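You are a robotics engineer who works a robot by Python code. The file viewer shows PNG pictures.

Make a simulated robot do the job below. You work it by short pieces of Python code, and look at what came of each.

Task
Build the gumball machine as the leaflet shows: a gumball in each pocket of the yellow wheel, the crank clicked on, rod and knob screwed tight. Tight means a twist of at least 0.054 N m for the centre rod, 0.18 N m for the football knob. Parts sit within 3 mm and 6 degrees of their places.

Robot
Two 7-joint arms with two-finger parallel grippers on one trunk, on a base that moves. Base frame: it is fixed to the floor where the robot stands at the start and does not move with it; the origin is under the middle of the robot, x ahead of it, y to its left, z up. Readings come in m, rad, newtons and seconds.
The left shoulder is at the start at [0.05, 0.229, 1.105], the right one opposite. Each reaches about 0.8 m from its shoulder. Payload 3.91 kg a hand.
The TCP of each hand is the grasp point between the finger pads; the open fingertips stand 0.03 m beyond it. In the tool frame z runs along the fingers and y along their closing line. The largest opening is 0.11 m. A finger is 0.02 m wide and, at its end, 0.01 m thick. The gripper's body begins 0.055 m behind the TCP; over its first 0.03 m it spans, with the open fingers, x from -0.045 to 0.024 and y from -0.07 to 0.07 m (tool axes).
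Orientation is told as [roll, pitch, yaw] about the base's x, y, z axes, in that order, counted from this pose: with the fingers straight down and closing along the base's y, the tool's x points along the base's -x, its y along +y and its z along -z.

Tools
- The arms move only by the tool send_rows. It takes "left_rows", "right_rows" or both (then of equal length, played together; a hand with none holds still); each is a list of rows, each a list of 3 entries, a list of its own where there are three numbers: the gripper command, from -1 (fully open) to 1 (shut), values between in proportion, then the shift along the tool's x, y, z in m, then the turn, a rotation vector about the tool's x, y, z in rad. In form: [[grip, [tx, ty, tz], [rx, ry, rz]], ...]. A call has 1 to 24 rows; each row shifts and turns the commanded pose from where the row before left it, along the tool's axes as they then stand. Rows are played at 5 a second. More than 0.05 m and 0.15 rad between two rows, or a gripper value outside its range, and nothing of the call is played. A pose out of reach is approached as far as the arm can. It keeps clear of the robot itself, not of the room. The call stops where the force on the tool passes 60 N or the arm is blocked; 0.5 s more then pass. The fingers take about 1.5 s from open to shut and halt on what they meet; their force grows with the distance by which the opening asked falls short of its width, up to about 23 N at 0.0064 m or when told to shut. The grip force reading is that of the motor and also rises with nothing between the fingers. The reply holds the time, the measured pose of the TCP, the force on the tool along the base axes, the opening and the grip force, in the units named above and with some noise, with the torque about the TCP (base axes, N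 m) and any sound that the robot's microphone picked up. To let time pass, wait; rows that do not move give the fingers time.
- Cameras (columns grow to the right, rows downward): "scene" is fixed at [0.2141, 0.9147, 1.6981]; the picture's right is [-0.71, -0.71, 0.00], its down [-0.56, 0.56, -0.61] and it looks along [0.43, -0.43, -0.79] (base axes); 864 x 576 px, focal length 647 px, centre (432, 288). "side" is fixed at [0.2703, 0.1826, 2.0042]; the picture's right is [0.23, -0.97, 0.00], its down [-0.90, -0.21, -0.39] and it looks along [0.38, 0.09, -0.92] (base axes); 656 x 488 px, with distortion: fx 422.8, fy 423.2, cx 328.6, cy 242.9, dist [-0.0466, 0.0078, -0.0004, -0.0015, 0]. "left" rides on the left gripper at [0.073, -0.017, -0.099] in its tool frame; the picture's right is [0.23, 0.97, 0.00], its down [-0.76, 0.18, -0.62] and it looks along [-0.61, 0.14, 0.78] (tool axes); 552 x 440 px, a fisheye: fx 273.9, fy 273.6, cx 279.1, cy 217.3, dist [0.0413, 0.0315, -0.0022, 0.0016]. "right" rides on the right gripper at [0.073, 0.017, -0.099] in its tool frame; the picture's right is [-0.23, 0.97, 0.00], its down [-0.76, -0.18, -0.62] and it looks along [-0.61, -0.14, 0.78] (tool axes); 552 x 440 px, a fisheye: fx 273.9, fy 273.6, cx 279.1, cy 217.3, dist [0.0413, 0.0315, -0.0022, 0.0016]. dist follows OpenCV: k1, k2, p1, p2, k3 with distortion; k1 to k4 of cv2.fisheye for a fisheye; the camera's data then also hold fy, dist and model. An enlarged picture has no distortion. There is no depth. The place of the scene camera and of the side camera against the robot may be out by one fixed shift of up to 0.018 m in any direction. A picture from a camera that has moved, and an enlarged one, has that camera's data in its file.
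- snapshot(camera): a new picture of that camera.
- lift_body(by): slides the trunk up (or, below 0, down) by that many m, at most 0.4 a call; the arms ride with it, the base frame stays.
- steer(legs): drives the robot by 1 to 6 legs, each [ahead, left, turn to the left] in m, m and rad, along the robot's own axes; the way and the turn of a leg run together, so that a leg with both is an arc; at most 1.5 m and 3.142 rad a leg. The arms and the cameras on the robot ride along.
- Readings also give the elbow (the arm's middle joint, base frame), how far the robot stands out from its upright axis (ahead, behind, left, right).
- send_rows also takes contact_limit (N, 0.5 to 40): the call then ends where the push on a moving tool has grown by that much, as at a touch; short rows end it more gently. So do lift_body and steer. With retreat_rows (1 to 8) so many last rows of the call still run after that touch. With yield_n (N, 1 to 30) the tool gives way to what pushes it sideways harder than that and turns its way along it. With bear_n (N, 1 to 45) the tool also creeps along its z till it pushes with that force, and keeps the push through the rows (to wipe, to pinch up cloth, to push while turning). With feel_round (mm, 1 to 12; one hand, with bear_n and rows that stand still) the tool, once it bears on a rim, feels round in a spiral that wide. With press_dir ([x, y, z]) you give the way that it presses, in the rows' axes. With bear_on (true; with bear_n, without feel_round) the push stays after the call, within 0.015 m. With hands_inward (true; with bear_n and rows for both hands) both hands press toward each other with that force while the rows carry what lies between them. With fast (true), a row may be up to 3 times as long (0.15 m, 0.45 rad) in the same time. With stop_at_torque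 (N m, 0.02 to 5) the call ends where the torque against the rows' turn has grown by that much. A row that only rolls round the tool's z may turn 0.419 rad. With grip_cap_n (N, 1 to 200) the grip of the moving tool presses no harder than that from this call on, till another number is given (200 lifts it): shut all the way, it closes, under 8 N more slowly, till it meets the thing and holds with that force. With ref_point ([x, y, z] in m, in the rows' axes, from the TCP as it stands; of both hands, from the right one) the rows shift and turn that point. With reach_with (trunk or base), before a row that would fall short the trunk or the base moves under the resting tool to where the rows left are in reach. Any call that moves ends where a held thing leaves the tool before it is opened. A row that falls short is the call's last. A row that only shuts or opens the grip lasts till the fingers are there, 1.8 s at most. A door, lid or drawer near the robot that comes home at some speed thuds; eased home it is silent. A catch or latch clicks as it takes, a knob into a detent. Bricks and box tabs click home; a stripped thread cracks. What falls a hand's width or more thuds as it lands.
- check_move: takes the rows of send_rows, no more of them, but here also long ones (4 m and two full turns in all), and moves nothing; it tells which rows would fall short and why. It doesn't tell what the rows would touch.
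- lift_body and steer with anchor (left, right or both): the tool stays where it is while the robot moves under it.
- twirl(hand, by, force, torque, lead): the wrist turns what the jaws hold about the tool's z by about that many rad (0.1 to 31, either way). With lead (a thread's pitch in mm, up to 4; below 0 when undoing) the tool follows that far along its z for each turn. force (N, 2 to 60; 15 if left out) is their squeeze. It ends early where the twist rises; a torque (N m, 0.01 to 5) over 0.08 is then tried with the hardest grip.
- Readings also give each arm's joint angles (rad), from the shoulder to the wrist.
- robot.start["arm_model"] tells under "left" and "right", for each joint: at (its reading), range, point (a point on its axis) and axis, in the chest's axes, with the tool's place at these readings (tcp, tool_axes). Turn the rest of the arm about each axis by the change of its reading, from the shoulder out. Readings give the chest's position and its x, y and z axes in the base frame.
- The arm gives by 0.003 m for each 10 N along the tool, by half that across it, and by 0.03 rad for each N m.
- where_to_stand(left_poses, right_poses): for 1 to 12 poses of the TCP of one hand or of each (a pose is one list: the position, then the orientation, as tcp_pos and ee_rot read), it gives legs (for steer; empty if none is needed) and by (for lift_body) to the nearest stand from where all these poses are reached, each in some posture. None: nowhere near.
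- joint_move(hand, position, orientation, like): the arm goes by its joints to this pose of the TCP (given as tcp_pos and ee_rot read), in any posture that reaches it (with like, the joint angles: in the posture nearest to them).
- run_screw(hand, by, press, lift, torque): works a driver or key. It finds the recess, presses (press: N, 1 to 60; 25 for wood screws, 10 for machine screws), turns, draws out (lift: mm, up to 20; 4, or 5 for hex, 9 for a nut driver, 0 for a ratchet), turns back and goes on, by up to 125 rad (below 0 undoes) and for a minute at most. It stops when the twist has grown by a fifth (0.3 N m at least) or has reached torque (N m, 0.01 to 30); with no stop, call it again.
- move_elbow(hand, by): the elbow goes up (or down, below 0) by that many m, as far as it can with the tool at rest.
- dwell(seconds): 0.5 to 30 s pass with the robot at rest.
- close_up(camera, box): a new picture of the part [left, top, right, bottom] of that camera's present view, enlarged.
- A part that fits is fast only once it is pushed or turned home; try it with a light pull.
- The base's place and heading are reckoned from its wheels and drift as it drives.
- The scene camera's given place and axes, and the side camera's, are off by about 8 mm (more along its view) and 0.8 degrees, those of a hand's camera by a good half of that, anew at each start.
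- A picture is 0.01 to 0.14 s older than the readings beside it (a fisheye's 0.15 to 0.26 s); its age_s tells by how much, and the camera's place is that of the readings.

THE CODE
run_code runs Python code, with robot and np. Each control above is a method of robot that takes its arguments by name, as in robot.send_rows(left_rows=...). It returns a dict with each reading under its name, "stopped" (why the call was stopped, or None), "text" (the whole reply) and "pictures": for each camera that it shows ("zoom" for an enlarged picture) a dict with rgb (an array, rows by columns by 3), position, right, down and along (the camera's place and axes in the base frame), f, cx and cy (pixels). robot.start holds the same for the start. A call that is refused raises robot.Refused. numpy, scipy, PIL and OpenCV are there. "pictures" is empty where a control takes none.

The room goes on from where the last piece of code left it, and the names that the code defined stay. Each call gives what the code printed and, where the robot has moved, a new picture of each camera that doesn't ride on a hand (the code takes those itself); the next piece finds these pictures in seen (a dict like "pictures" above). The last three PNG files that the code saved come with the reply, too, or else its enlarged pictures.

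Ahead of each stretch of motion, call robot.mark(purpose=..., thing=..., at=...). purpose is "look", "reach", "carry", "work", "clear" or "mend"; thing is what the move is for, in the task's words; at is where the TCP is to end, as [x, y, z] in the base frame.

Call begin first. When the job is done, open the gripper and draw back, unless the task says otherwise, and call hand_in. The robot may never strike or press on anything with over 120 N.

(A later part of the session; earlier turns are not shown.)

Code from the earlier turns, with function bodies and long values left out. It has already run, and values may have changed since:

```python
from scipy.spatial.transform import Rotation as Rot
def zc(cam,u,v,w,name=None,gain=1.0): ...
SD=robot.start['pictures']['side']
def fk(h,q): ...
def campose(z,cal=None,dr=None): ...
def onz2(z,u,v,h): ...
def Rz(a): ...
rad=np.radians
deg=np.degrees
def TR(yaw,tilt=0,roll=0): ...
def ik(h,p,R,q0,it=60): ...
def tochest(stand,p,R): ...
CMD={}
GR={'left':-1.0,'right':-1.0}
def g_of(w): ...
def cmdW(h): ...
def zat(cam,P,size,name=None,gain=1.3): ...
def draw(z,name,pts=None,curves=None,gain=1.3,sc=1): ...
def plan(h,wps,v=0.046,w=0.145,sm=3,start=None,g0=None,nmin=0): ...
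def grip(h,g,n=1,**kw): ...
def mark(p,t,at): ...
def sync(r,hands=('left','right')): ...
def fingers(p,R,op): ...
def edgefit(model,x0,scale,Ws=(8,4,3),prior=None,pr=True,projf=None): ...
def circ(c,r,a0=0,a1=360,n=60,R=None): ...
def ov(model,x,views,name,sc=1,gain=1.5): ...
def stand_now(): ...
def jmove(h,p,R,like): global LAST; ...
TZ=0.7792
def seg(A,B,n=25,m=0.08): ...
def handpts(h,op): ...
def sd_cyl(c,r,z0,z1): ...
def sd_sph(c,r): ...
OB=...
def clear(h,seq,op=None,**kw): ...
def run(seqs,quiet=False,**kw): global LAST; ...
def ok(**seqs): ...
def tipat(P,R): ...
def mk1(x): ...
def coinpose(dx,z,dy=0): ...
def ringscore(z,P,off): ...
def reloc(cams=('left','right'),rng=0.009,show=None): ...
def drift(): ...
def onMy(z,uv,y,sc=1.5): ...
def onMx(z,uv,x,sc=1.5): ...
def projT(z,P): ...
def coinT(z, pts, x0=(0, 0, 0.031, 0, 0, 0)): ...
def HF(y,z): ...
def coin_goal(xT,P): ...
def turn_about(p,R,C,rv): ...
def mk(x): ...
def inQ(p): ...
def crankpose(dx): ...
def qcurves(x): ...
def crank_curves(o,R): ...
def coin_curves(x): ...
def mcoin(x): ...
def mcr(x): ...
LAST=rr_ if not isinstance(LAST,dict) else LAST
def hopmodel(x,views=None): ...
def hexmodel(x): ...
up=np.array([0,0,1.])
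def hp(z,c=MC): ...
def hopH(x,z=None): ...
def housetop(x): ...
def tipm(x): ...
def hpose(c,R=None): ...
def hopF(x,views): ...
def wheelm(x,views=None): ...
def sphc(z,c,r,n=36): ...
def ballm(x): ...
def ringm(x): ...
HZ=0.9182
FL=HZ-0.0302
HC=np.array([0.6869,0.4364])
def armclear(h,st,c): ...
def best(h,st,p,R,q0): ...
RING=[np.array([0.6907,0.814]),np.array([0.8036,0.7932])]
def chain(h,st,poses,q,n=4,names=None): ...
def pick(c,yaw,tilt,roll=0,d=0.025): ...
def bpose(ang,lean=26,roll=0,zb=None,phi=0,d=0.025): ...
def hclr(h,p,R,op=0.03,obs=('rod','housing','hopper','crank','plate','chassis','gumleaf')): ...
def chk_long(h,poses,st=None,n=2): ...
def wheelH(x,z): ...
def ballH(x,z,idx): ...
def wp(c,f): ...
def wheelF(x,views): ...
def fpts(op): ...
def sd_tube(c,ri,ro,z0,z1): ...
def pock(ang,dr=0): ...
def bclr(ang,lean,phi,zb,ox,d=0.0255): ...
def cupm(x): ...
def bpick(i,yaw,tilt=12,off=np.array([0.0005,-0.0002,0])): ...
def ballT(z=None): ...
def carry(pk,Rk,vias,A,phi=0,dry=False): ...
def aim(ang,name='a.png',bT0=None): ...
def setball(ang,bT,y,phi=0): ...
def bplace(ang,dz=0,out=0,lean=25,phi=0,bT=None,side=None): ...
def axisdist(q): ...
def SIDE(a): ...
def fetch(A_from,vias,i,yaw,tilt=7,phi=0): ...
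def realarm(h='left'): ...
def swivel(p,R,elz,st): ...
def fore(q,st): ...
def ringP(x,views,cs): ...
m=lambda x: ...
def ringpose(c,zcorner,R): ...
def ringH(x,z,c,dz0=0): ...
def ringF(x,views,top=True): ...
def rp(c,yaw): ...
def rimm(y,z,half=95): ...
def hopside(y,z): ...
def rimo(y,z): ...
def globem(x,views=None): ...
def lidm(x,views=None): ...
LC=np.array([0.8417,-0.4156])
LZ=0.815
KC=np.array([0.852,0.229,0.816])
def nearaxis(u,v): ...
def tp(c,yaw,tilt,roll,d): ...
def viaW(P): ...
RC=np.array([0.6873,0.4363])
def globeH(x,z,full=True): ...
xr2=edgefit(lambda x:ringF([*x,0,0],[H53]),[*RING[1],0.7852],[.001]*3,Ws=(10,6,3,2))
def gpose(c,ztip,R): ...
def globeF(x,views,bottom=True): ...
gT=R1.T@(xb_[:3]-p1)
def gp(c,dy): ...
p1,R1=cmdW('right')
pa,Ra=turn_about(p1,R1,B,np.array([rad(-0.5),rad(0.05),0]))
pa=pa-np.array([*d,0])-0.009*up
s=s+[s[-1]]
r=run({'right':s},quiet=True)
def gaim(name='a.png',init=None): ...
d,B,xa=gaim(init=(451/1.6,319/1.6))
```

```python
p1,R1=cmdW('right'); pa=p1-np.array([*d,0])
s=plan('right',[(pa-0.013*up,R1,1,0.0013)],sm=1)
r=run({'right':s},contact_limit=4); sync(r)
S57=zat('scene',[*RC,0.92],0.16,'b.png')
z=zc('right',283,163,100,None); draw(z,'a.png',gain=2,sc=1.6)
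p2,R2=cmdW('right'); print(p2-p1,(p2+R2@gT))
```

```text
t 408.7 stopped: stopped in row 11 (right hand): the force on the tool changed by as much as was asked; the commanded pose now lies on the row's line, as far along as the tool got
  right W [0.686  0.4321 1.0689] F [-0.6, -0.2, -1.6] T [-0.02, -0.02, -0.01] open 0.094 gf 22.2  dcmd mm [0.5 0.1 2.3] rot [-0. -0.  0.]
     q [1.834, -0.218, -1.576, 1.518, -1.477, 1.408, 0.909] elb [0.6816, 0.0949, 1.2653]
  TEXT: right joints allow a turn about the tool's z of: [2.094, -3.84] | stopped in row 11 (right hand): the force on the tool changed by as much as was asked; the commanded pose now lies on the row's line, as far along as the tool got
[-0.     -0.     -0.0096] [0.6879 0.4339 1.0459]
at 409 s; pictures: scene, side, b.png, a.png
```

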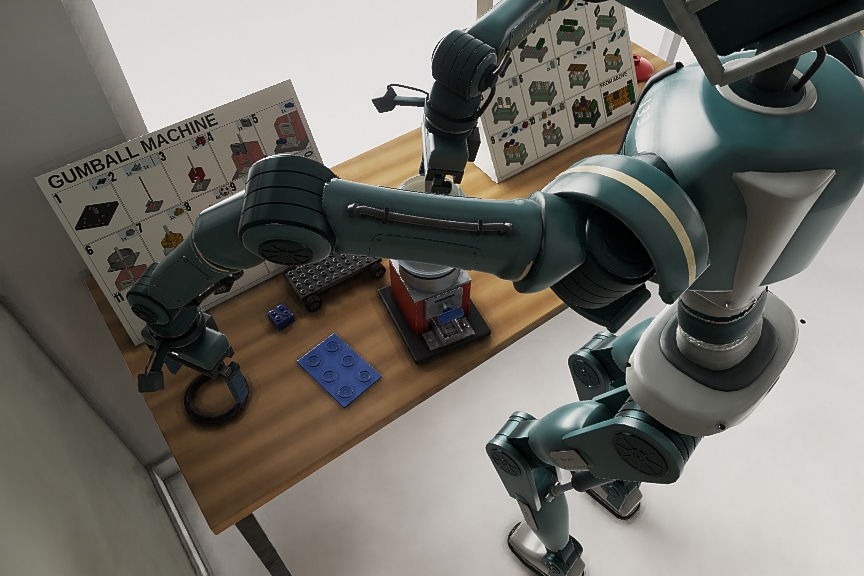

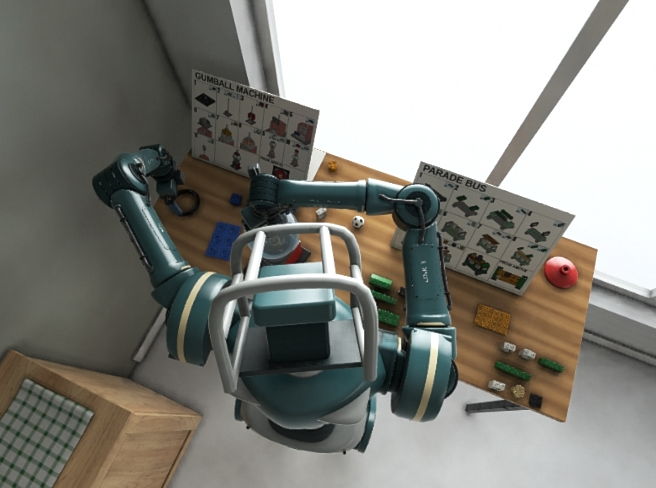

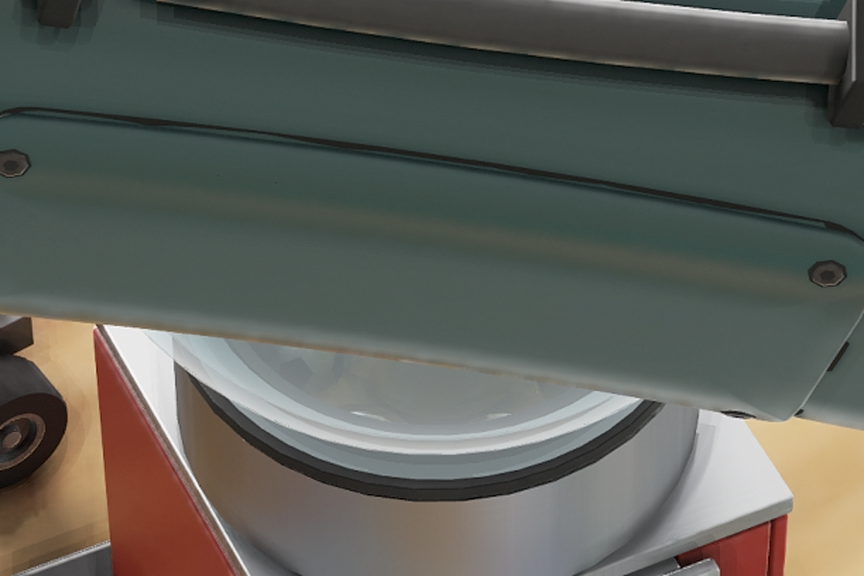

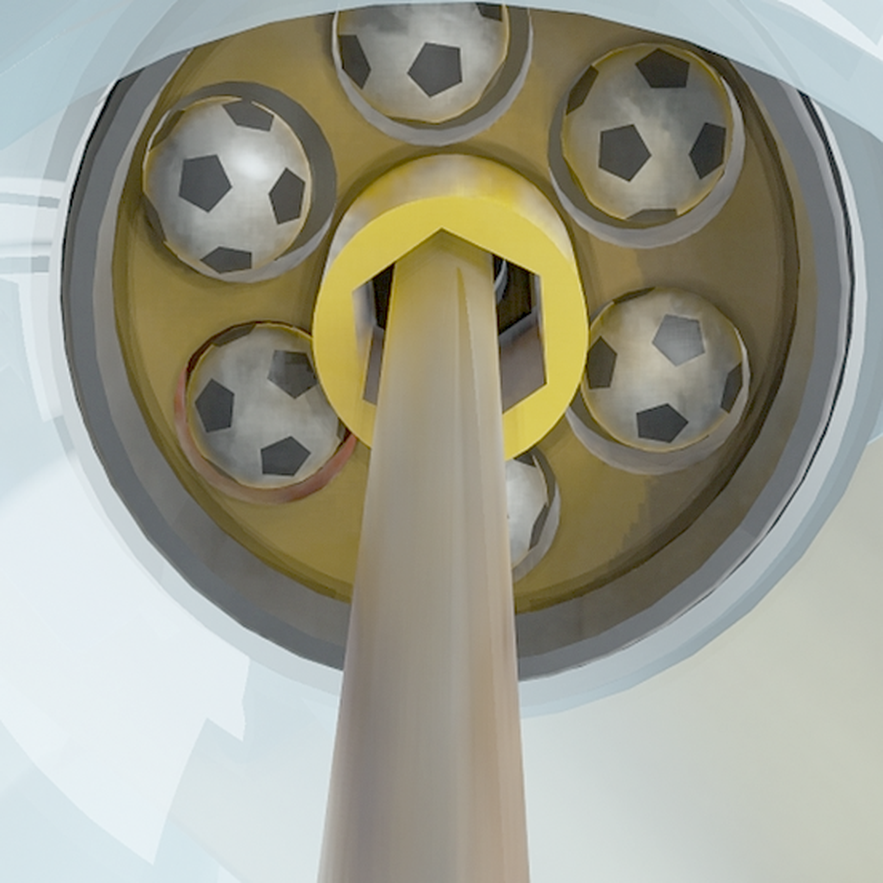

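```python
GC2=np.array([0.6874,0.4363]); GT2=HZ+0.003+0.125
_s2=sd_sph(np.array([*GC2,GT2-0.0625]),0.072); _t2=sd_tube(GC2,0.044,0.0475,HZ,GT2)
OB['globe']=lambda P: np.minimum(np.maximum(_s2(P),np.abs(P[:,2]-(GT2-0.0625))-0.054),_t2(P))
OB['lid']=sd_cyl(LC,0.014,TZ,LZ)
pR,RR=cmdW('right'); pL,RL=cmdW('left')
RLid=TR(6,30,180)
cT=np.array([-0.01,0,0.031])
pLid=np.array([*LC,0.8028])-Rz(rad(6))[:,0]*0.003-RLid@cT
gL=g_of(0.05)
hz=Rz(rad(48))[:,0]
sR=plan('right',[(pR+0.03*up,RR,-1,0.016),(pR+0.072*up-0.012*hz,RR,-1,0.03),(np.array([0.715,0.30,1.16]),TR(40,15,180),-0.6),(np.array([0.775,-0.08,1.10]),TR(15,22,180),gL),(np.array([0.80,-0.39,1.0]),RLid,gL),(pLid+0.06*up-[0.01,0,0],RLid,gL,0.04),(pLid+0.025*up,RLid,gL,0.02)],g0=-1,w=0.12); sR=sR+[sR[-1]]
RR2=TR(-70,0,0); pr2=np.array([0.8039,0.7925,0.7816])-RR2@np.array([0,0,0.031])
sL=plan('left',[(pr2+0.014*up,RR2,-1,0.008)])
sL=[(CMD['left'][0],CMD['left'][1],-1)]*(len(sR)-len(sL)-2)+sL
clear('right',sR,skip=('disc',)); ok(left=sL,right=sR)
mark('clear','globe',pR+0.072*up)
grip('right',-1)
mark('reach','lid',pLid)
r=run({'left':sL,'right':sR}); sync(r)
H60=zc('left',275,170,330,None); H61=zc('right',288,185,220,None)
xr2=edgefit(lambda x:ringF([*x,0,0],[H60]),[*RING[1],0.7852],[.001]*3,Ws=(10,6,3,2)); print(xr2-[*RING[1],0.7852])
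def lidF(x,views,rim=True):
    C=np.array(x[:3]); Q=Rot.from_rotvec([rad(x[3]),rad(x[4]),0]).as_matrix(); out=[]   # centre of the boss's top
    for z in views:
        L=[circ([0,0,0],0.014),circ([0,0,0],0.0068)]
        if rim: L+=[circ([0,0,-0.0305],0.0505,n=90)]
        out+=[(z,C+P@Q.T) for P in L]
    return out
xl2=edgefit(lambda x:lidF([*x,0,0],[H61]),[*LC,LZ],[.001]*3,Ws=(14,8,4,2)); print(xl2-[*LC,LZ])
ov(lambda _:ringF([*xr2,0,0],[H60])+lidF([*xl2,0,0],[H61]),0,[H60,H61],'a.png',gain=1.2,sc=1.3)
D60=zat('side',[*GC2,1.0],0.22,'b.png'); S60=zat('scene',[*GC2,1.0],0.3,'c.png')
```

```text
right 30 rows; near: {('finger', 'globe'): (0.005, 0), ('finger', 'lid'): (0.018, 29)} | ik err 0.0 q [ 1.12  1.22 -1.57  0.72 -0.91  0.8  -0.9 ]
30 rows: left hand would fall short: row 12, 13, 14, 15 (row 12: joint 1 at its end (1 is at the shoulder); short by 0.01 m and 0.0 rad; another posture of the arm reaches the last pose; with reach_with the robot looks for a place from which the rows are in reach)
Traceback (most recent call last):
  File "code187", line 16, in <module>
    clear('right',sR,skip=('disc',)); ok(left=sL,right=sR)
                                      ~~^^^^^^^^^^^^^^^^^^
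  File "code76", line 17, in ok
    if 'every row is in reach' not in r['text']: raise Short(r['text'])
                                                 ^^^^^^^^^^^^^^^^^^^^^^
Short: left hand would fall short: row 12, 13, 14, 15 (row 12: joint 1 at its end (1 is at the shoulder); short by 0.01 m and 0.0 rad; another posture of the arm reaches the last pose; with reach_with the robot looks for a place from which the rows are in reach)
at 409 s; pictures: scene, side
```

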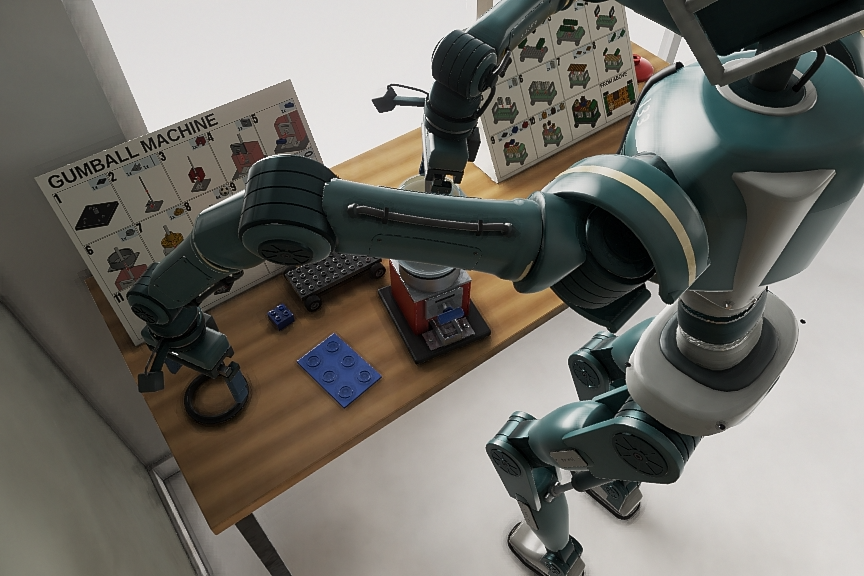

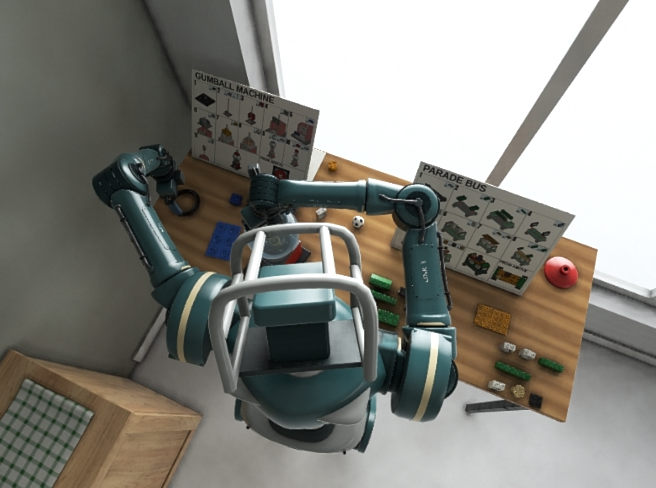

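```python
def r2pose(c,zc_,R): 
    low=R@np.array([-0.01,0,0.031]); 
    return np.array([c[0],c[1],zc_])-R@np.array([-0.003,0,0.031])+[0,0,(R@np.array([-0.003,0,0.031]))[2]-low[2]],R
for y1,t1,y2 in [(25,12,-60),(30,16,-60),(30,20,-60),(15,20,-70),(30,20,-30)]:
    Ra=TR(y1,t1,180); Rb=TR(y2,t1,180)
    P=[r2pose(RING[1],0.80,Ra),r2pose(RING[1],0.776,Ra),r2pose(RING[1],0.9,Ra),r2pose([0.76,0.66],1.08,TR((y1+y2)/2,t1,180)),r2pose(HC,1.115,Rb),r2pose(HC,1.04,Rb),r2pose(HC,1.115,Rb),r2pose([0.62,0.66],1.1,TR(-20,t1,180))]
    print(y1,t1,y2,end=' '); chk_long('left',P,None,n=3)
```

```text
25 12 -60 left hand would fall short: row 5, 6, 15, 16, 17, 18, 19, 20, 21, 22 (row 5: joint 1 at its end (1 is at the shoulder); short by 0.009 m and 0.0 rad; another posture of the arm reaches the last pose; with reach_with the robot looks for a place from which the rows are in reach)
30 16 -60 left hand would fall short: row 6, 15, 16, 17, 18, 19, 20, 21, 22 (row 6: joint 1 at its end (1 is at the shoulder); short by 0.009 m and 0.0 rad; another posture of the arm reaches the last pose; with reach_with the robot looks for a place from which the rows are in reach)
30 20 -60 left hand would fall short: row 6, 15, 16, 17, 20, 21 (row 6: joint 1 at its end (1 is at the shoulder); short by 0.004 m and 0.0 rad; another posture of the arm reaches the last pose; with reach_with the robot looks for a place from which the rows are in reach)
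15 20 -70 left hand would fall short: row 6, 15, 16, 17, 18, 19, 20, 21 (row 6: joint 1 at its end (1 is at the shoulder); short by 0.003 m and 0.0 rad; another posture of the arm reaches the last pose; with reach_with the robot looks for a place from which the rows are in reach)
30 20 -30 left hand would fall short: row 6, 15, 16, 17, 18, 19, 20, 21, 22 (row 6: joint 1 at its end (1 is at the shoulder); short by 0.004 m and 0.0 rad; another posture of the arm reaches the last pose; with reach_with the robot looks for a place from which the rows are in reach)
at 409 s; pictures: scene, side
```

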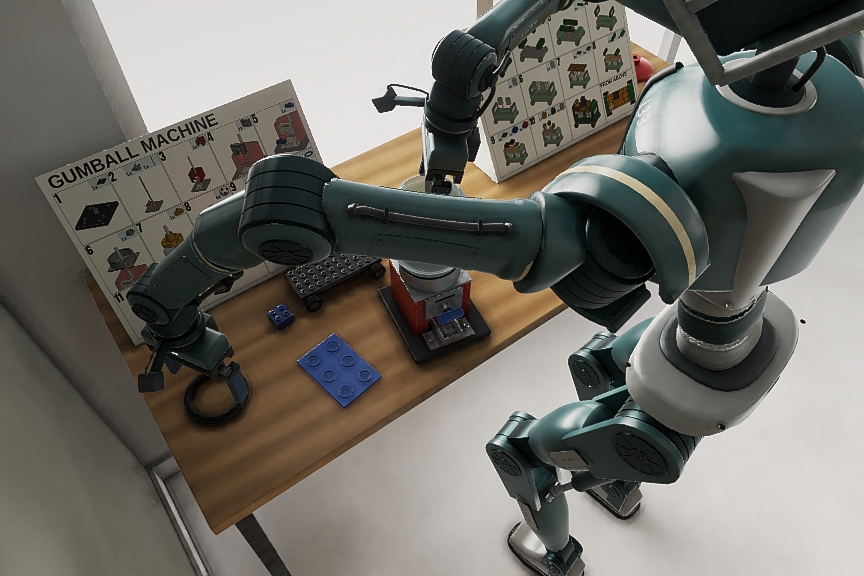

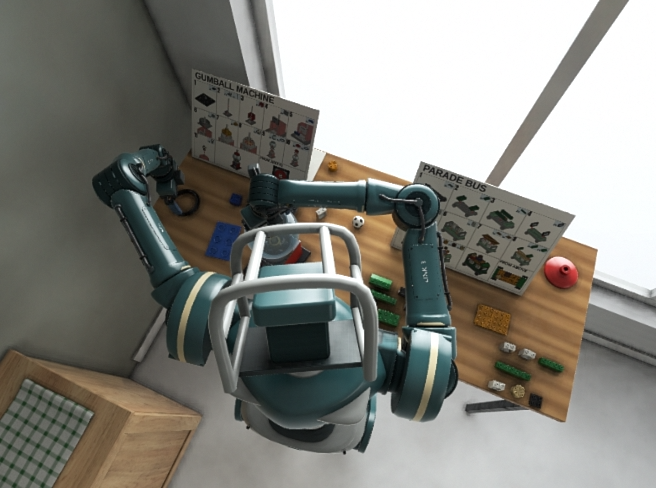

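```python
def vpose(c,ztip,yaw,dz=0): 
    R=TR(yaw,0,0); return np.array([c[0],c[1],ztip+dz])-R@np.array([0,0,0.031]),R
for dz in (0.03,0.04):
  for y2 in (-100,-130):
    P=[vpose(RING[1],0.778,-70,dz),vpose(RING[1],0.9,-72,dz),vpose([0.76,0.66],1.08,(-70+y2)/2,dz),vpose(HC,1.115,y2,dz),vpose(HC,1.04,y2,dz),vpose(HC,1.115,y2,dz),vpose([0.64,0.68],1.08,-70,dz)]
    print(dz,y2,end=' '); chk_long('left',P,None,n=3)
  sh=lambda P:(P[0]+[0,0,dz],P[1])
  P=[(pR+0.072*up,RR),(np.array([0.775,-0.08,1.10]),TR(15,22,180)),(pLid+dz*up,RLid)]+[sh(q) for q in [tp([0.80,-0.40,1.0],0,30,180,0.02),tp([0.80,0.05,1.12],30,30,180,0.02),tp([*HC,1.14],55,30,180,0.02),tp([*HC,1.08],55,30,180,0.02),tp([0.76,0.3,1.13],50,20,180,0.02),tp(KC,40,0,180,0.01),tp([0.8,0.28,1.1],50,0,180,0.01),tp([*HC,1.14],60,0,180,0.01)]]
  print('right',end=' '); chk_long('right',P,None,n=2)
print(LAST['trunk travel left (down, up)'])
```

```text
0.03 -100 left hand would fall short: row 1, 2, 3, 12, 13, 14, 15, 16, 17, 18, 19 (row 1: joint 1 at its end (1 is at the shoulder); short by 0.004 m and 0.0 rad; another posture of the arm reaches the last pose; with reach_with the robot looks for a place from which the rows are in reach)
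0.03 -130 left hand would fall short: row 1, 2, 3, 12, 13, 14, 15, 16, 17, 18, 19 (row 1: joint 1 at its end (1 is at the shoulder); short by 0.004 m and 0.0 rad; another posture of the arm reaches the last pose; with reach_with the robot looks for a place from which the rows are in reach)
right every row is in reach
0.04 -100 left hand would fall short: row 2, 3, 12, 13, 14, 15, 16, 17, 18, 19 (row 2: joint 1 at its end (1 is at the shoulder); short by 0.005 m and 0.0 rad; another posture of the arm reaches the last pose; with reach_with the robot looks for a place from which the rows are in reach)
0.04 -130 left hand would fall short: row 2, 3, 12, 13, 14, 15, 16, 17, 18, 19 (row 2: joint 1 at its end (1 is at the shoulder); short by 0.005 m and 0.0 rad; another posture of the arm reaches the last pose; with reach_with the robot looks for a place from which the rows are in reach)
right every row is in reach
[-0.407, 0.096]
at 409 s; pictures: scene, side
```

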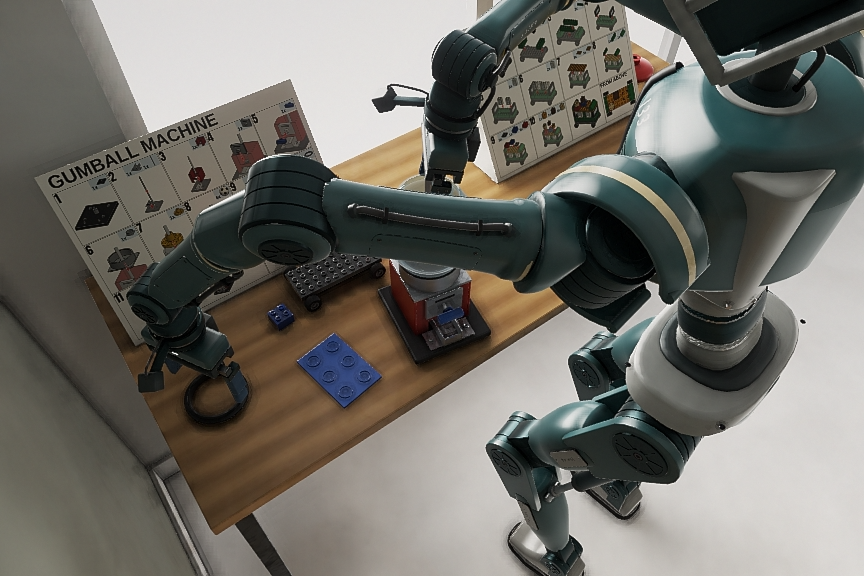

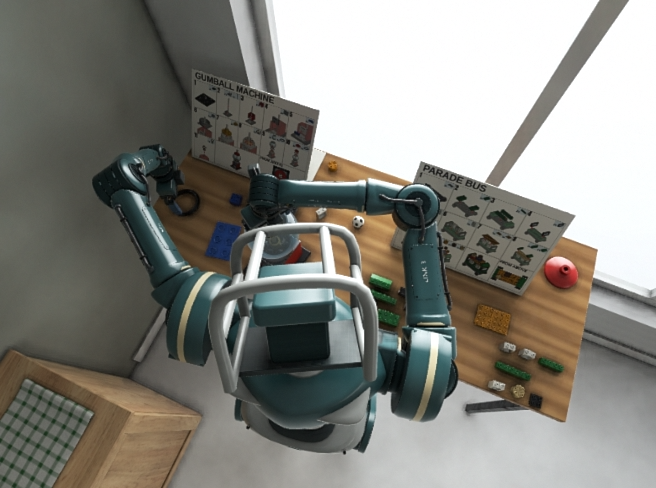

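```python
print('wall foot',onz2(SD,131,357,0.0).round(2),onz2(SD,178,288,0.0).round(2))
st=stand_now(); q0=np.array(LAST['left_joint angles']); print(q0)
def sweep(q0,q1,n=16,pr=True):
    worst={}; T=[]
    for t in np.linspace(0,1,n):
        q=q0+(q1-q0)*t; p,R,_,c=fk('left',q); Q=Rz(rad(st[2])); o=np.array(st)[[0,1,3]]
        p=o+Q@p; R=Q@R; W=o+c@Q.T; T.append(np.r_[p,W[3]])
        P=np.vstack([p+v@R.T for v in handpts('left',0.11).values()])
        for nme in ('table','gumleaf','rod','globe','housing','ring2'):
            worst[nme]=min(worst.get(nme,9),float(OB[nme](P).min()))
        worst['ymax']=max(worst.get('ymax',0),P[:,1].max(),W[3][1]+0.07)
    if pr: print(np.array(T)[::3].round(2))
    return {k:round(v,3) for k,v in worst.items()}
for yaw in (-70,-20,-140,160):
    tgt=vpose(RING[1],0.85,yaw)
    for qi in ([1.0,1.2,-1.4,1.2,1.5,-1.1,-1.0],[1.0,1.2,-1.4,1.2,-1.6,1.1,1.5],[0.5,1.4,-1.0,1.2,-1.3,1.0,1.0]):
        q1,e,m,c=ik('left',*tochest(st,*tgt),np.array(qi),it=12)
        if e<0.002: print(yaw,q1.round(2),round(m,2),sweep(q0,q1,pr=False))
```

```text
wall foot [ 0.32  1.14 -0.  ] [0.69 1.05 0.  ]
[-1.147  2.361 -0.019  1.178 -0.408  0.74   1.489]
-70 [ 1.15  1.22 -1.36  1.19  1.51 -1.34 -1.26] 0.67 {'table': 0.029, 'gumleaf': 0.119, 'rod': 0.291, 'globe': 0.227, 'housing': 0.247, 'ring2': 0.035, 'ymax': np.float64(1.14)}
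-70 [ 1.15  1.22 -1.37  1.19 -1.63  1.34  1.88] 0.67 {'table': 0.029, 'gumleaf': 0.119, 'rod': 0.291, 'globe': 0.227, 'housing': 0.247, 'ring2': 0.024, 'ymax': np.float64(1.028)}
-70 [ 0.9   1.18 -0.98  1.19 -1.77  1.44  1.87] 0.57 {'table': 0.042, 'gumleaf': 0.119, 'rod': 0.291, 'globe': 0.227, 'housing': 0.247, 'ring2': 0.033, 'ymax': np.float64(1.021)}
-20 [ 1.14  1.22 -1.35  1.19  1.5  -1.34 -0.39] 0.66 {'table': 0.028, 'gumleaf': 0.119, 'rod': 0.291, 'globe': 0.228, 'housing': 0.247, 'ring2': 0.027, 'ymax': np.float64(1.15)}
-20 [ 1.14  1.22 -1.36  1.19 -1.63  1.34  2.76] 0.25 {'table': 0.029, 'gumleaf': 0.119, 'rod': 0.291, 'globe': 0.228, 'housing': 0.247, 'ring2': 0.037, 'ymax': np.float64(1.024)}
-20 [ 0.89  1.18 -0.97  1.19 -1.78  1.44  2.74] 0.26 {'table': 0.042, 'gumleaf': 0.119, 'rod': 0.291, 'globe': 0.228, 'housing': 0.247, 'ring2': 0.038, 'ymax': np.float64(1.012)}
-140 [ 1.15  1.22 -1.37  1.19  1.51 -1.34 -2.48] 0.52 {'table': 0.046, 'gumleaf': 0.119, 'rod': 0.291, 'globe': 0.228, 'housing': 0.247, 'ring2': 0.034, 'ymax': np.float64(1.116)}
-140 [ 1.16  1.22 -1.38  1.19 -1.63  1.34  0.66] 0.67 {'table': 0.032, 'gumleaf': 0.119, 'rod': 0.291, 'globe': 0.228, 'housing': 0.247, 'ring2': 0.024, 'ymax': np.float64(1.058)}
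-140 [ 0.9   1.18 -0.98  1.19 -1.78  1.44  0.65] 0.57 {'table': 0.045, 'gumleaf': 0.119, 'rod': 0.291, 'globe': 0.228, 'housing': 0.247, 'ring2': 0.032, 'ymax': np.float64(1.048)}
160 [ 1.16  1.22 -1.38  1.19 -1.63  1.34 -0.39] 0.67 {'table': 0.028, 'gumleaf': 0.119, 'rod': 0.291, 'globe': 0.228, 'housing': 0.247, 'ring2': 0.031, 'ymax': np.float64(1.064)}
160 [ 0.9   1.19 -0.99  1.19 -1.77  1.44 -0.4 ] 0.57 {'table': 0.041, 'gumleaf': 0.119, 'rod': 0.291, 'globe': 0.228, 'housing': 0.247, 'ring2': 0.037, 'ymax': np.float64(1.051)}
at 409 s; pictures: none, as the robot has not moved
```

```python
def wallclr(P): # distance inside the left wall
    n=np.array([-0.236,-0.972]); return float(((P[:,:2]-[0.69,1.05])@n).min())
def sweep(q0,q1,n=16,pr=False):
    worst={}; T=[]
    for t in np.linspace(0,1,n):
        q=q0+(q1-q0)*t; p,R,_,c=fk('left',q); Q=Rz(rad(st[2])); o=np.array(st)[[0,1,3]]
        p=o+Q@p; R=Q@R; W=o+c@Q.T; T.append(np.r_[p,W[3],R[:,2]])
        P=np.vstack([p+v@R.T for v in handpts('left',0.11).values()])
        for nme in ('table','gumleaf','globe','ring2'):
            worst[nme]=min(worst.get(nme,9),float(OB[nme](P).min()))
        worst['wall']=min(worst.get('wall',9),wallclr(P),wallclr(W[3:4])-0.07)
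    if pr: print(np.array(T)[::3].round(2))
    return {k:round(v,3) for k,v in worst.items()}
tgt=vpose(RING[1],0.85,-70)
for mid in [(0.74,0.74,0.86),(0.70,0.72,0.87),(0.67,0.70,0.87),(0.66,0.68,0.90)]:
    pm=vpose(mid[:2],mid[2],-70)
    q=q0.copy(); p_,R_=cmdW('left')
    for t in np.linspace(0,1,8)[1:]:
        q,e,m,c=ik('left',*tochest(st,p_+(pm[0]-p_)*t,pm[1]),q,it=3)
    q1,e1,m1,c=ik('left',*tochest(st,*tgt),np.array([0.9,1.2,-1.0,1.2,-1.7,1.4,1.87]),it=6)
    print(mid,q.round(2),round(e,4),'->',q1.round(2),sweep(q,q1))
print('direct'); print(sweep(q0,q1,pr=True))
```

```text
(0.74, 0.74, 0.86) [-0.83  2.43 -0.26  1.65 -0.48  0.53  1.63] 0.0 -> [ 0.92  1.19 -1.02  1.19 -1.76  1.43  1.87] {'table': 0.054, 'gumleaf': 0.126, 'globe': 0.166, 'ring2': 0.04, 'wall': 0.096}
(0.7, 0.72, 0.87) [-0.71  2.48 -0.37  1.85 -0.51  0.42  1.66] 0.0 -> [ 0.92  1.19 -1.02  1.19 -1.76  1.43  1.87] {'table': 0.058, 'gumleaf': 0.126, 'globe': 0.149, 'ring2': 0.044, 'wall': 0.11}
(0.67, 0.7, 0.87) [-0.67  2.52 -0.43  1.99 -0.52  0.32  1.69] 0.0 -> [ 0.92  1.19 -1.02  1.19 -1.76  1.43  1.87] {'table': 0.059, 'gumleaf': 0.126, 'globe': 0.137, 'ring2': 0.046, 'wall': 0.118}
(0.66, 0.68, 0.9) [-0.55  2.57 -0.46  2.1  -0.52  0.33  1.73] 0.0115 -> [ 0.92  1.19 -1.02  1.19 -1.76  1.43  1.87] {'table': 0.064, 'gumleaf': 0.126, 'globe': 0.121, 'ring2': 0.052, 'wall': 0.121}
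direct
[[ 0.8   0.79  0.86  0.61  0.7   1.26  0.01 -0.   -1.  ]
 [ 0.74  0.9   0.94  0.52  0.74  1.29  0.04  0.08 -1.  ]
 [ 0.66  0.94  0.94  0.44  0.77  1.27  0.02  0.04 -1.  ]
 [ 0.64  0.92  0.89  0.41  0.79  1.2  -0.   -0.05 -1.  ]
 [ 0.7   0.86  0.86  0.44  0.78  1.14 -0.03 -0.1  -1.  ]
 [ 0.8   0.79  0.88  0.51  0.76  1.12  0.   -0.   -1.  ]]
{'table': 0.041, 'gumleaf': 0.119, 'globe': 0.227, 'ring2': 0.032, 'wall': 0.043}
at 409 s; pictures: none, as the robot has not moved
```

```python
chain('left',st,[tgt,vpose(RING[1],0.78,-70),vpose([0.76,0.66],1.08,-85),vpose(HC,1.115,-100),vpose(HC,1.04,-100)],q1.copy())
pm=vpose([0.735,0.735],0.865,-70)
sL=plan('left',[(*pm,-1,0.012)])
sL=[(CMD['left'][0],CMD['left'][1],-1)]*(len(sR)-len(sL)-2)+sL
ok(left=sL,right=sR)
mark('clear','globe',pR+0.072*up)
grip('right',-1)
mark('reach','lid',pLid)
r=run({'left':sL,'right':sR}); sync(r)
qn=np.array(r['left_joint angles']); tgt=vpose(RING[1],0.84,-70)
q1,e1,m1,c=ik('left',*tochest(st,*tgt),np.array([0.9,1.2,-1.0,1.2,-1.7,1.4,1.87]),it=6)
print(qn,q1.round(2),sweep(qn,q1,pr=True))
H61=zc('right',288,185,220,None)
def lidF(x,views,rim=True):
    C=np.array(x[:3]); Q=Rot.from_rotvec([rad(x[3]),rad(x[4]),0]).as_matrix(); out=[]   # centre of the boss's top
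    for z in views:
        L=[circ([0,0,0],0.014),circ([0,0,0],0.0068)]
        if rim: L+=[circ([0,0,-0.0305],0.0505,n=90)]
        out+=[(z,C+P@Q.T) for P in L]
    return out
xl2=edgefit(lambda x:lidF([*x,0,0],[H61]),[*LC,LZ],[.001]*3,Ws=(14,8,4,2)); print(xl2-[*LC,LZ])
ov(lambda _:lidF([*xl2,0,0],[H61]),0,[H61],'a.png',gain=1.0,sc=1.4)
D60=zat('side',[*GC2,1.0],0.22,'b.png')
```

```text
0 [ 1.06  1.21 -1.24  1.19 -1.68  1.37  1.88] err 0.0 m 0.64 clr 0.223 [0.51 0.76 1.13]
   1 [ 1.04  1.13 -1.4   1.06 -1.61  1.18  1.84] err 0.0 m 0.7 clr 0.215 [0.53 0.75 1.11]
   2 [ 2.08  1.3  -1.81  1.75 -1.39  1.79  2.12] err 0.0 m 0.22 clr 0.227 [0.49 0.77 1.23]
   3 [ 2.33  0.89 -1.9   2.14 -1.03  1.56  2.57] err 0.0 m 0.24 clr 0.179 [0.55 0.71 1.33]
   4 [ 2.1   0.93 -1.89  2.24 -1.25  1.47  2.65] err 0.0 m 0.27 clr 0.107 [0.57 0.71 1.28]
30 rows: every row is in reach
t 409.2 stopped: None
  right W [0.6835 0.4332 1.0702] F [-1.0, -0.2, 0.1] T [0.02, -0.01, -0.03] open 0.1099 gf 0.0  dcmd mm [-2.2  1.2  0.2] rot [-0.001 -0.001 -0.001]
     q [1.834, -0.22, -1.576, 1.517, -1.477, 1.408, 0.911] elb [0.683, 0.1003, 1.264]
  TEXT: right joints allow a turn about the tool's z of: [2.094, -3.84]
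t 416.2 stopped: None
  left W [0.7351 0.7332 0.8969] F [-0.1, -0.6, 0.3] T [0.01, 0.04, 0.0] open 0.1081 gf 0.1  dcmd mm [ 0.  -1.8  0.9] rot [-0.001 -0.006 -0.002]
     q [-0.764, 2.356, -0.215, 1.688, -0.702, 0.571, 1.794] elb [0.5632, 0.6933, 1.329]
  right W [ 0.8335 -0.4131  0.8581] F [-0.5, 1.3, 1.2] T [0.02, -0.03, -0.02] open 0.0494 gf 0.1  dcmd mm [ 1.6  3.5 -1.6] rot [0.001 0.004 0.002]
     q [1.185, 1.215, -1.684, 0.721, -0.845, 0.785, -0.913] elb [0.5073, -0.2702, 1.1377]
  TEXT: left joints allow a turn about the tool's z of: [5.061, -1.571] | right joints allow a turn about the tool's z of: [4.189, -2.094]
[[ 0.74  0.73  0.9   0.56  0.7   1.33  0.    0.   -1.  ]
 [ 0.71  0.82  0.94  0.48  0.75  1.32  0.08  0.04 -1.  ]
 [ 0.68  0.87  0.93  0.42  0.78  1.27  0.09  0.02 -1.  ]
 [ 0.68  0.87  0.89  0.41  0.79  1.2   0.07 -0.03 -1.  ]
 [ 0.73  0.84  0.86  0.44  0.78  1.14  0.03 -0.06 -1.  ]
 [ 0.8   0.79  0.87  0.51  0.76  1.11  0.   -0.   -1.  ]]
[-0.764  2.356 -0.215  1.688 -0.702  0.571  1.794] [ 0.91  1.18 -1.03  1.18 -1.76  1.41  1.87] {'table': 0.048, 'gumleaf': 0.121, 'globe': 0.16, 'ring2': 0.034, 'wall': 0.1}
fit [ 0.8414 -0.4147  0.8183] med 0.48 n 199
[-0.0003  0.0009  0.0033]
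at 416 s; pictures: scene, side, a.png, b.png
```

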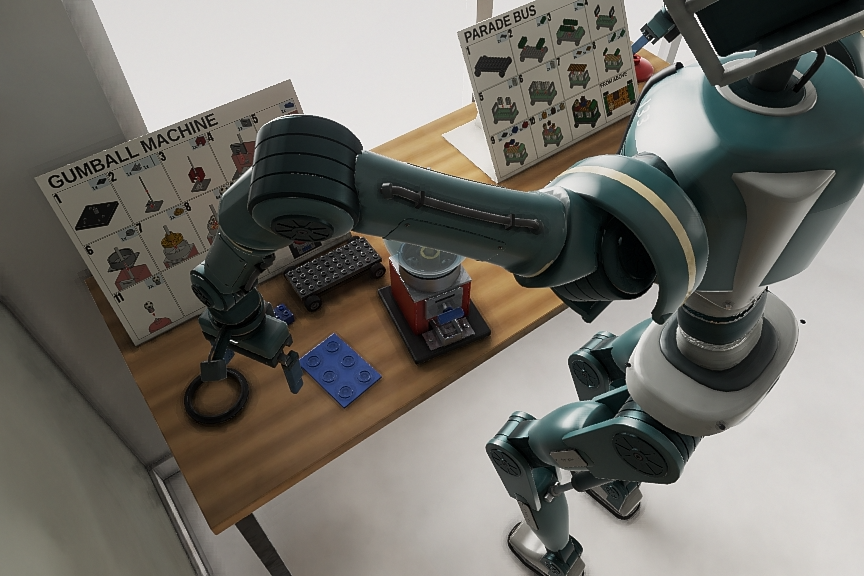

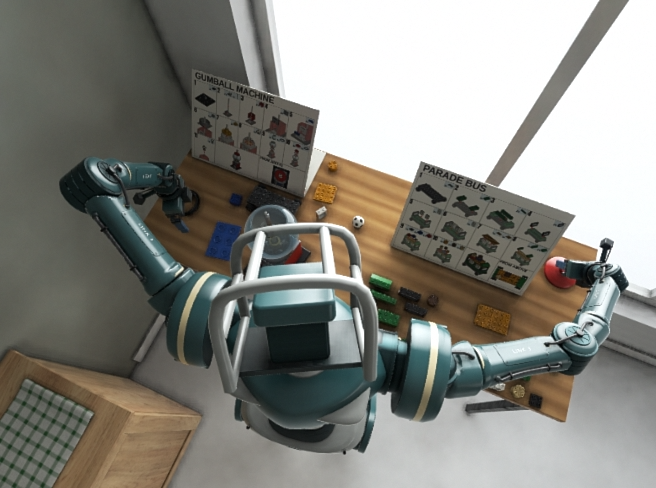

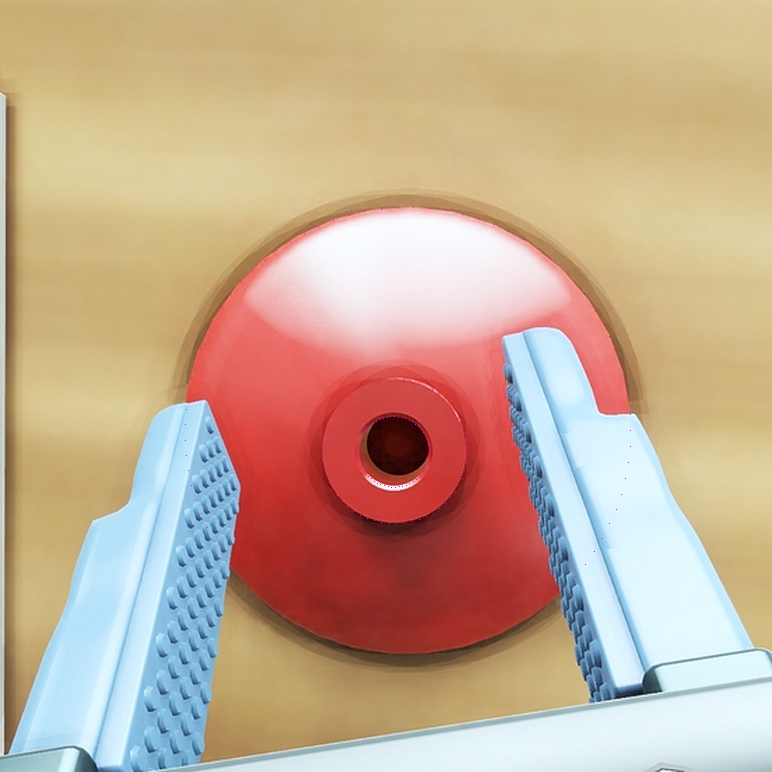

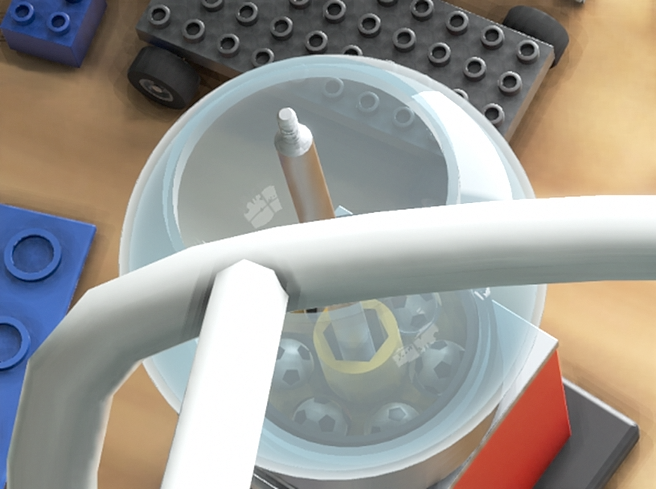

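```python
mark('reach','second ring',vpose(RING[1],0.7816,-70)[0])
GR['left']=-1
r=jmove('left',*tgt,q1.tolist())
print(LAST['stopped'],LAST['left_joint angles'],cmdW('left')[0],tgt[0],LAST['left_wrist_force'])
H60=zc('left',275,170,330,None)
xr2=edgefit(lambda x:ringF([*x,0,0],[H60]),[*RING[1],0.7852],[.001]*3,Ws=(10,6,3,2)); print(xr2-[*RING[1],0.7852])
ov(lambda _:ringF([*xr2,0,0],[H60]),0,[H60],'a.png',gain=2,sc=1.3)
P=[vpose(RING[1],0.778,-70),vpose(RING[1],0.9,-72),vpose([0.76,0.66],1.08,-85),vpose(HC,1.115,-100),vpose(HC,1.04,-100),vpose(HC,1.115,-100),vpose([0.64,0.68],1.08,-90)]
chk_long('left',P,None,n=3)
DL2=zat('side',[*LC,0.81],0.17,None); SL2=zat('scene',[*LC,0.82],0.17,None)
p,R=cmdW('right')
draw(DL2,'b.png',curves=[C for _,C in lidF([*LC,LZ,0,0],[DL2])]+list(fingers(p,R,0.0494)),gain=1.0,sc=1.4)
draw(SL2,'c.png',curves=[C for _,C in lidF([*LC,LZ,0,0],[SL2])]+list(fingers(p,R,0.0494)),gain=1.0)
```

```text
t 419.9 stopped: None
  left W [0.8046 0.7929 0.871 ] F [0.0, -0.2, -0.6] T [0.0, -0.02, 0.01] open 0.1081 gf 0.2  dcmd mm [ 1.  -0.3 -0. ] rot [-0.003 -0.001  0.004]
     q [0.902, 1.18, -1.016, 1.18, -1.763, 1.412, 1.869] elb [0.5095, 0.7502, 1.1122]
None [0.902, 1.18, -1.016, 1.18, -1.763, 1.412, 1.869] [0.8036 0.7929 0.8709] [0.8036 0.7932 0.871 ] [0.0, -0.2, -0.6]
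fit [0.8033 0.7907 0.7862] med 0.49 n 156
[-0.0004 -0.0025  0.001 ]
every row is in reach
at 420 s; pictures: scene, side, a.png, b.png, c.png
```

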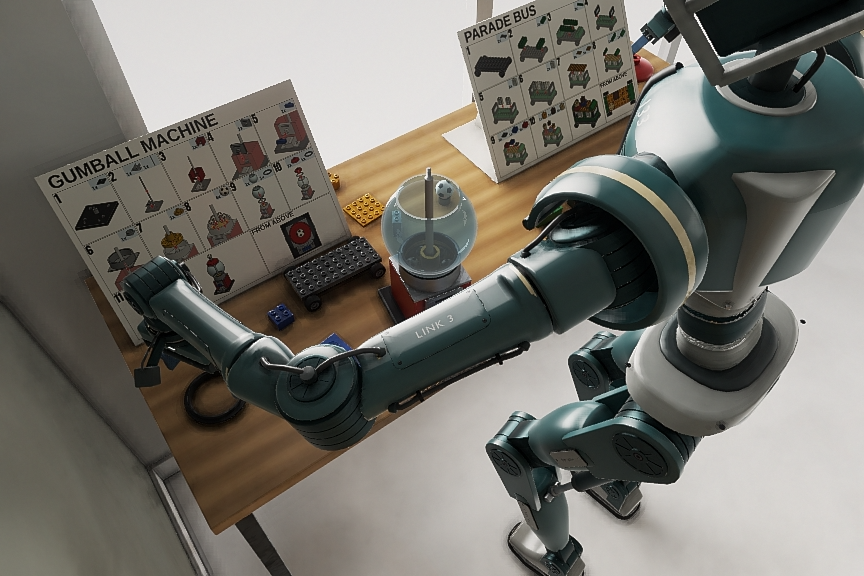

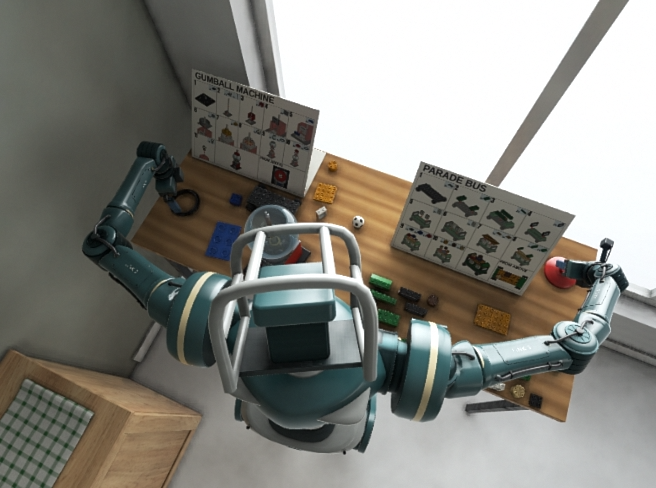

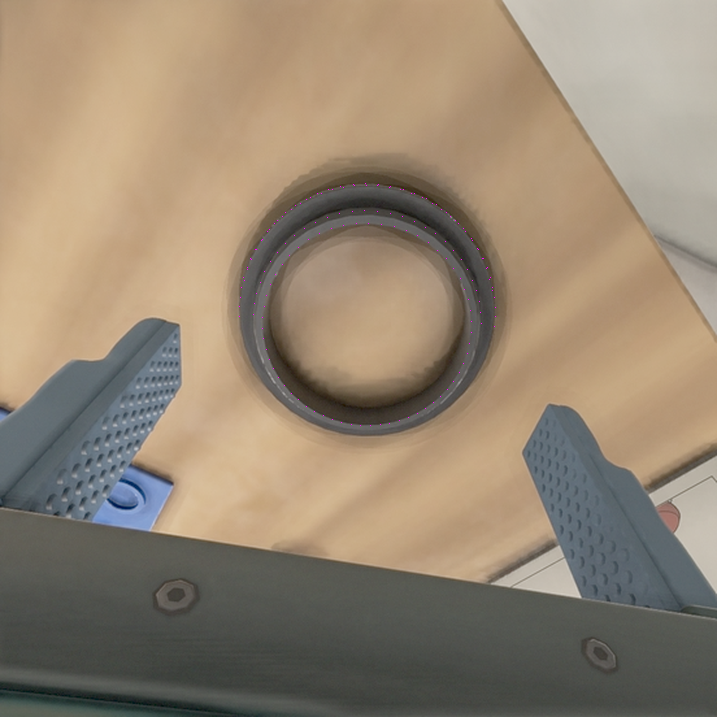

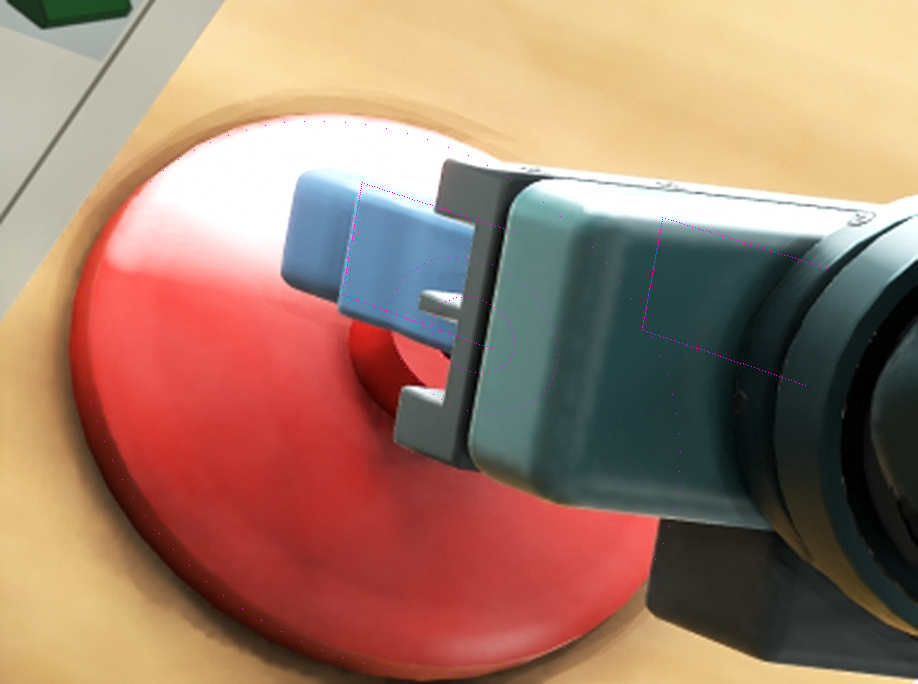

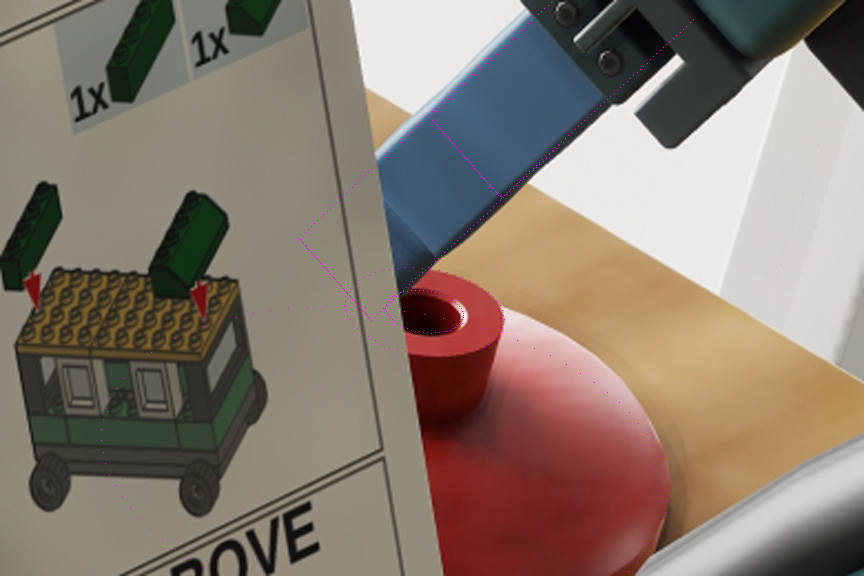

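```python
pr2,RR2=vpose([0.8034,0.7915],0.7822,-70)
pLid=np.array([0.8415,-0.4150,0.8038])-Rz(rad(6))[:,0]*0.003-RLid@cT
sL=plan('left',[(pr2+0.012*up,RR2,-1,0.012),(pr2,RR2,-1,0.004)],sm=2)
sR=plan('right',[(pLid+0.008*up,RLid,g_of(0.044),0.005),(pLid,RLid,g_of(0.04),0.003)],sm=2)
mark('reach','second ring and lid',pr2)
r=run({'left':sL,'right':sR},contact_limit=4); sync(r)
gR=g_of(0.0935)
r=run({'left':[(CMD['left'][0],CMD['left'][1],gR)]*2,'right':[(CMD['right'][0],CMD['right'][1],1)]*2})
r=run({'left':[(CMD['left'][0],CMD['left'][1],gR)],'right':[(CMD['right'][0],CMD['right'][1],1)]}); sync(r)
H62=zc('left',275,180,330,None); H63=zc('right',288,195,260,None)
x2=edgefit(lambda x:ringF(x,[H62]),[0.8034,0.7915,0.7858,0,0],[.001]*3+[1,1],Ws=(10,6,3,2))
x3=edgefit(lambda x:lidF([*x,0,0],[H63]),[0.8415,-0.415,0.817],[.001]*3,Ws=(12,8,4,2))
pl,Rl=cmdW('left'); pr,Rr=cmdW('right'); rT=Rl.T@(x2[:3]-pl); lT=Rr.T@(x3-pr); print(rT,lT)
ov(lambda _:ringF(x2,[H62])+lidF([*x3,0,0],[H63]),0,[H62,H63],'a.png',gain=1.2,sc=1.3)
SL2=zat('scene',[*LC,0.82],0.12,'b.png')
```

```text
t 422.8 stopped: None
  left W [0.8035 0.7926 0.8125] F [-1.0, -0.1, 0.4] T [0.0, -0.02, 0.01] open 0.1081 gf 0.0  dcmd mm [ 0.1  1.1 -0.7] rot [-0.     0.001 -0.006]
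     q [0.829, 1.101, -1.038, 1.065, -1.775, 1.293, 1.82] elb [0.5192, 0.7365, 1.0886]
  right W [ 0.8301 -0.4178  0.8341] F [0.1, 0.0, 0.2] T [-0.01, -0.01, -0.01] open 0.0398 gf 0.1  dcmd mm [-1.6 -1.8 -1.6] rot [ 0.005  0.    -0.003]
     q [1.126, 1.161, -1.707, 0.618, -0.71, 0.773, -1.016] elb [0.5184, -0.2647, 1.1235]
  TEXT: left joints allow a turn about the tool's z of: [4.712, -1.222] | right joints allow a turn about the tool's z of: [4.189, -1.92]
t 423.9 stopped: None
  left W [0.8034 0.7926 0.8124] F [0.0, -0.6, 0.4] T [0.02, 0.05, -0.01] open 0.0982 gf 13.5  dcmd mm [-0.   0.   0.1] rot [ 0.001  0.001 -0.001]
     q [0.829, 1.101, -1.038, 1.065, -1.775, 1.293, 1.819] elb [0.5192, 0.7365, 1.0886]
  right W [ 0.83   -0.418   0.8349] F [-0.4, 0.0, 0.6] T [-0.05, 0.02, -0.02] open 0.0264 gf 23.0  dcmd mm [-0.   0.1  0.4] rot [-0.001  0.001 -0.001]
     q [1.129, 1.162, -1.709, 0.623, -0.716, 0.771, -1.012] elb [0.5164, -0.2643, 1.1232]
  TEXT: left joints allow a turn about the tool's z of: [4.712, -1.222] | right joints allow a turn about the tool's z of: [4.189, -1.92]
t 424.1 stopped: None
  left W [0.8034 0.7927 0.8124] F [0.3, 0.1, 0.7] T [0.02, 0.01, 0.0] open 0.0982 gf 13.7  dcmd mm [-0.   0.1  0.1] rot [ 0.001  0.001 -0.001]
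     q [0.829, 1.101, -1.038, 1.065, -1.775, 1.293, 1.82] elb [0.5192, 0.7365, 1.0886]
  right W [ 0.83   -0.418   0.8349] F [0.2, -0.8, 0.7] T [-0.01, -0.02, -0.01] open 0.0264 gf 22.9  dcmd mm [-0.   0.1  0.4] rot [-0.001  0.001 -0.001]
     q [1.129, 1.164, -1.709, 0.623, -0.716, 0.771, -1.012] elb [0.5164, -0.2643, 1.1232]
  TEXT: left joints allow a turn about the tool's z of: [4.712, -1.222] | right joints allow a turn about the tool's z of: [4.189, -1.92]
fit [ 0.8039  0.7905  0.7855 -5.0041 -3.5188] med 0.52 n 152
fit [ 0.8406 -0.4166  0.8179] med 0.5 n 201
[-0.0022 -0.0001  0.0268] [ 0.0006 -0.0004  0.0205]
at 424 s; pictures: scene, side, a.png, b.png
```

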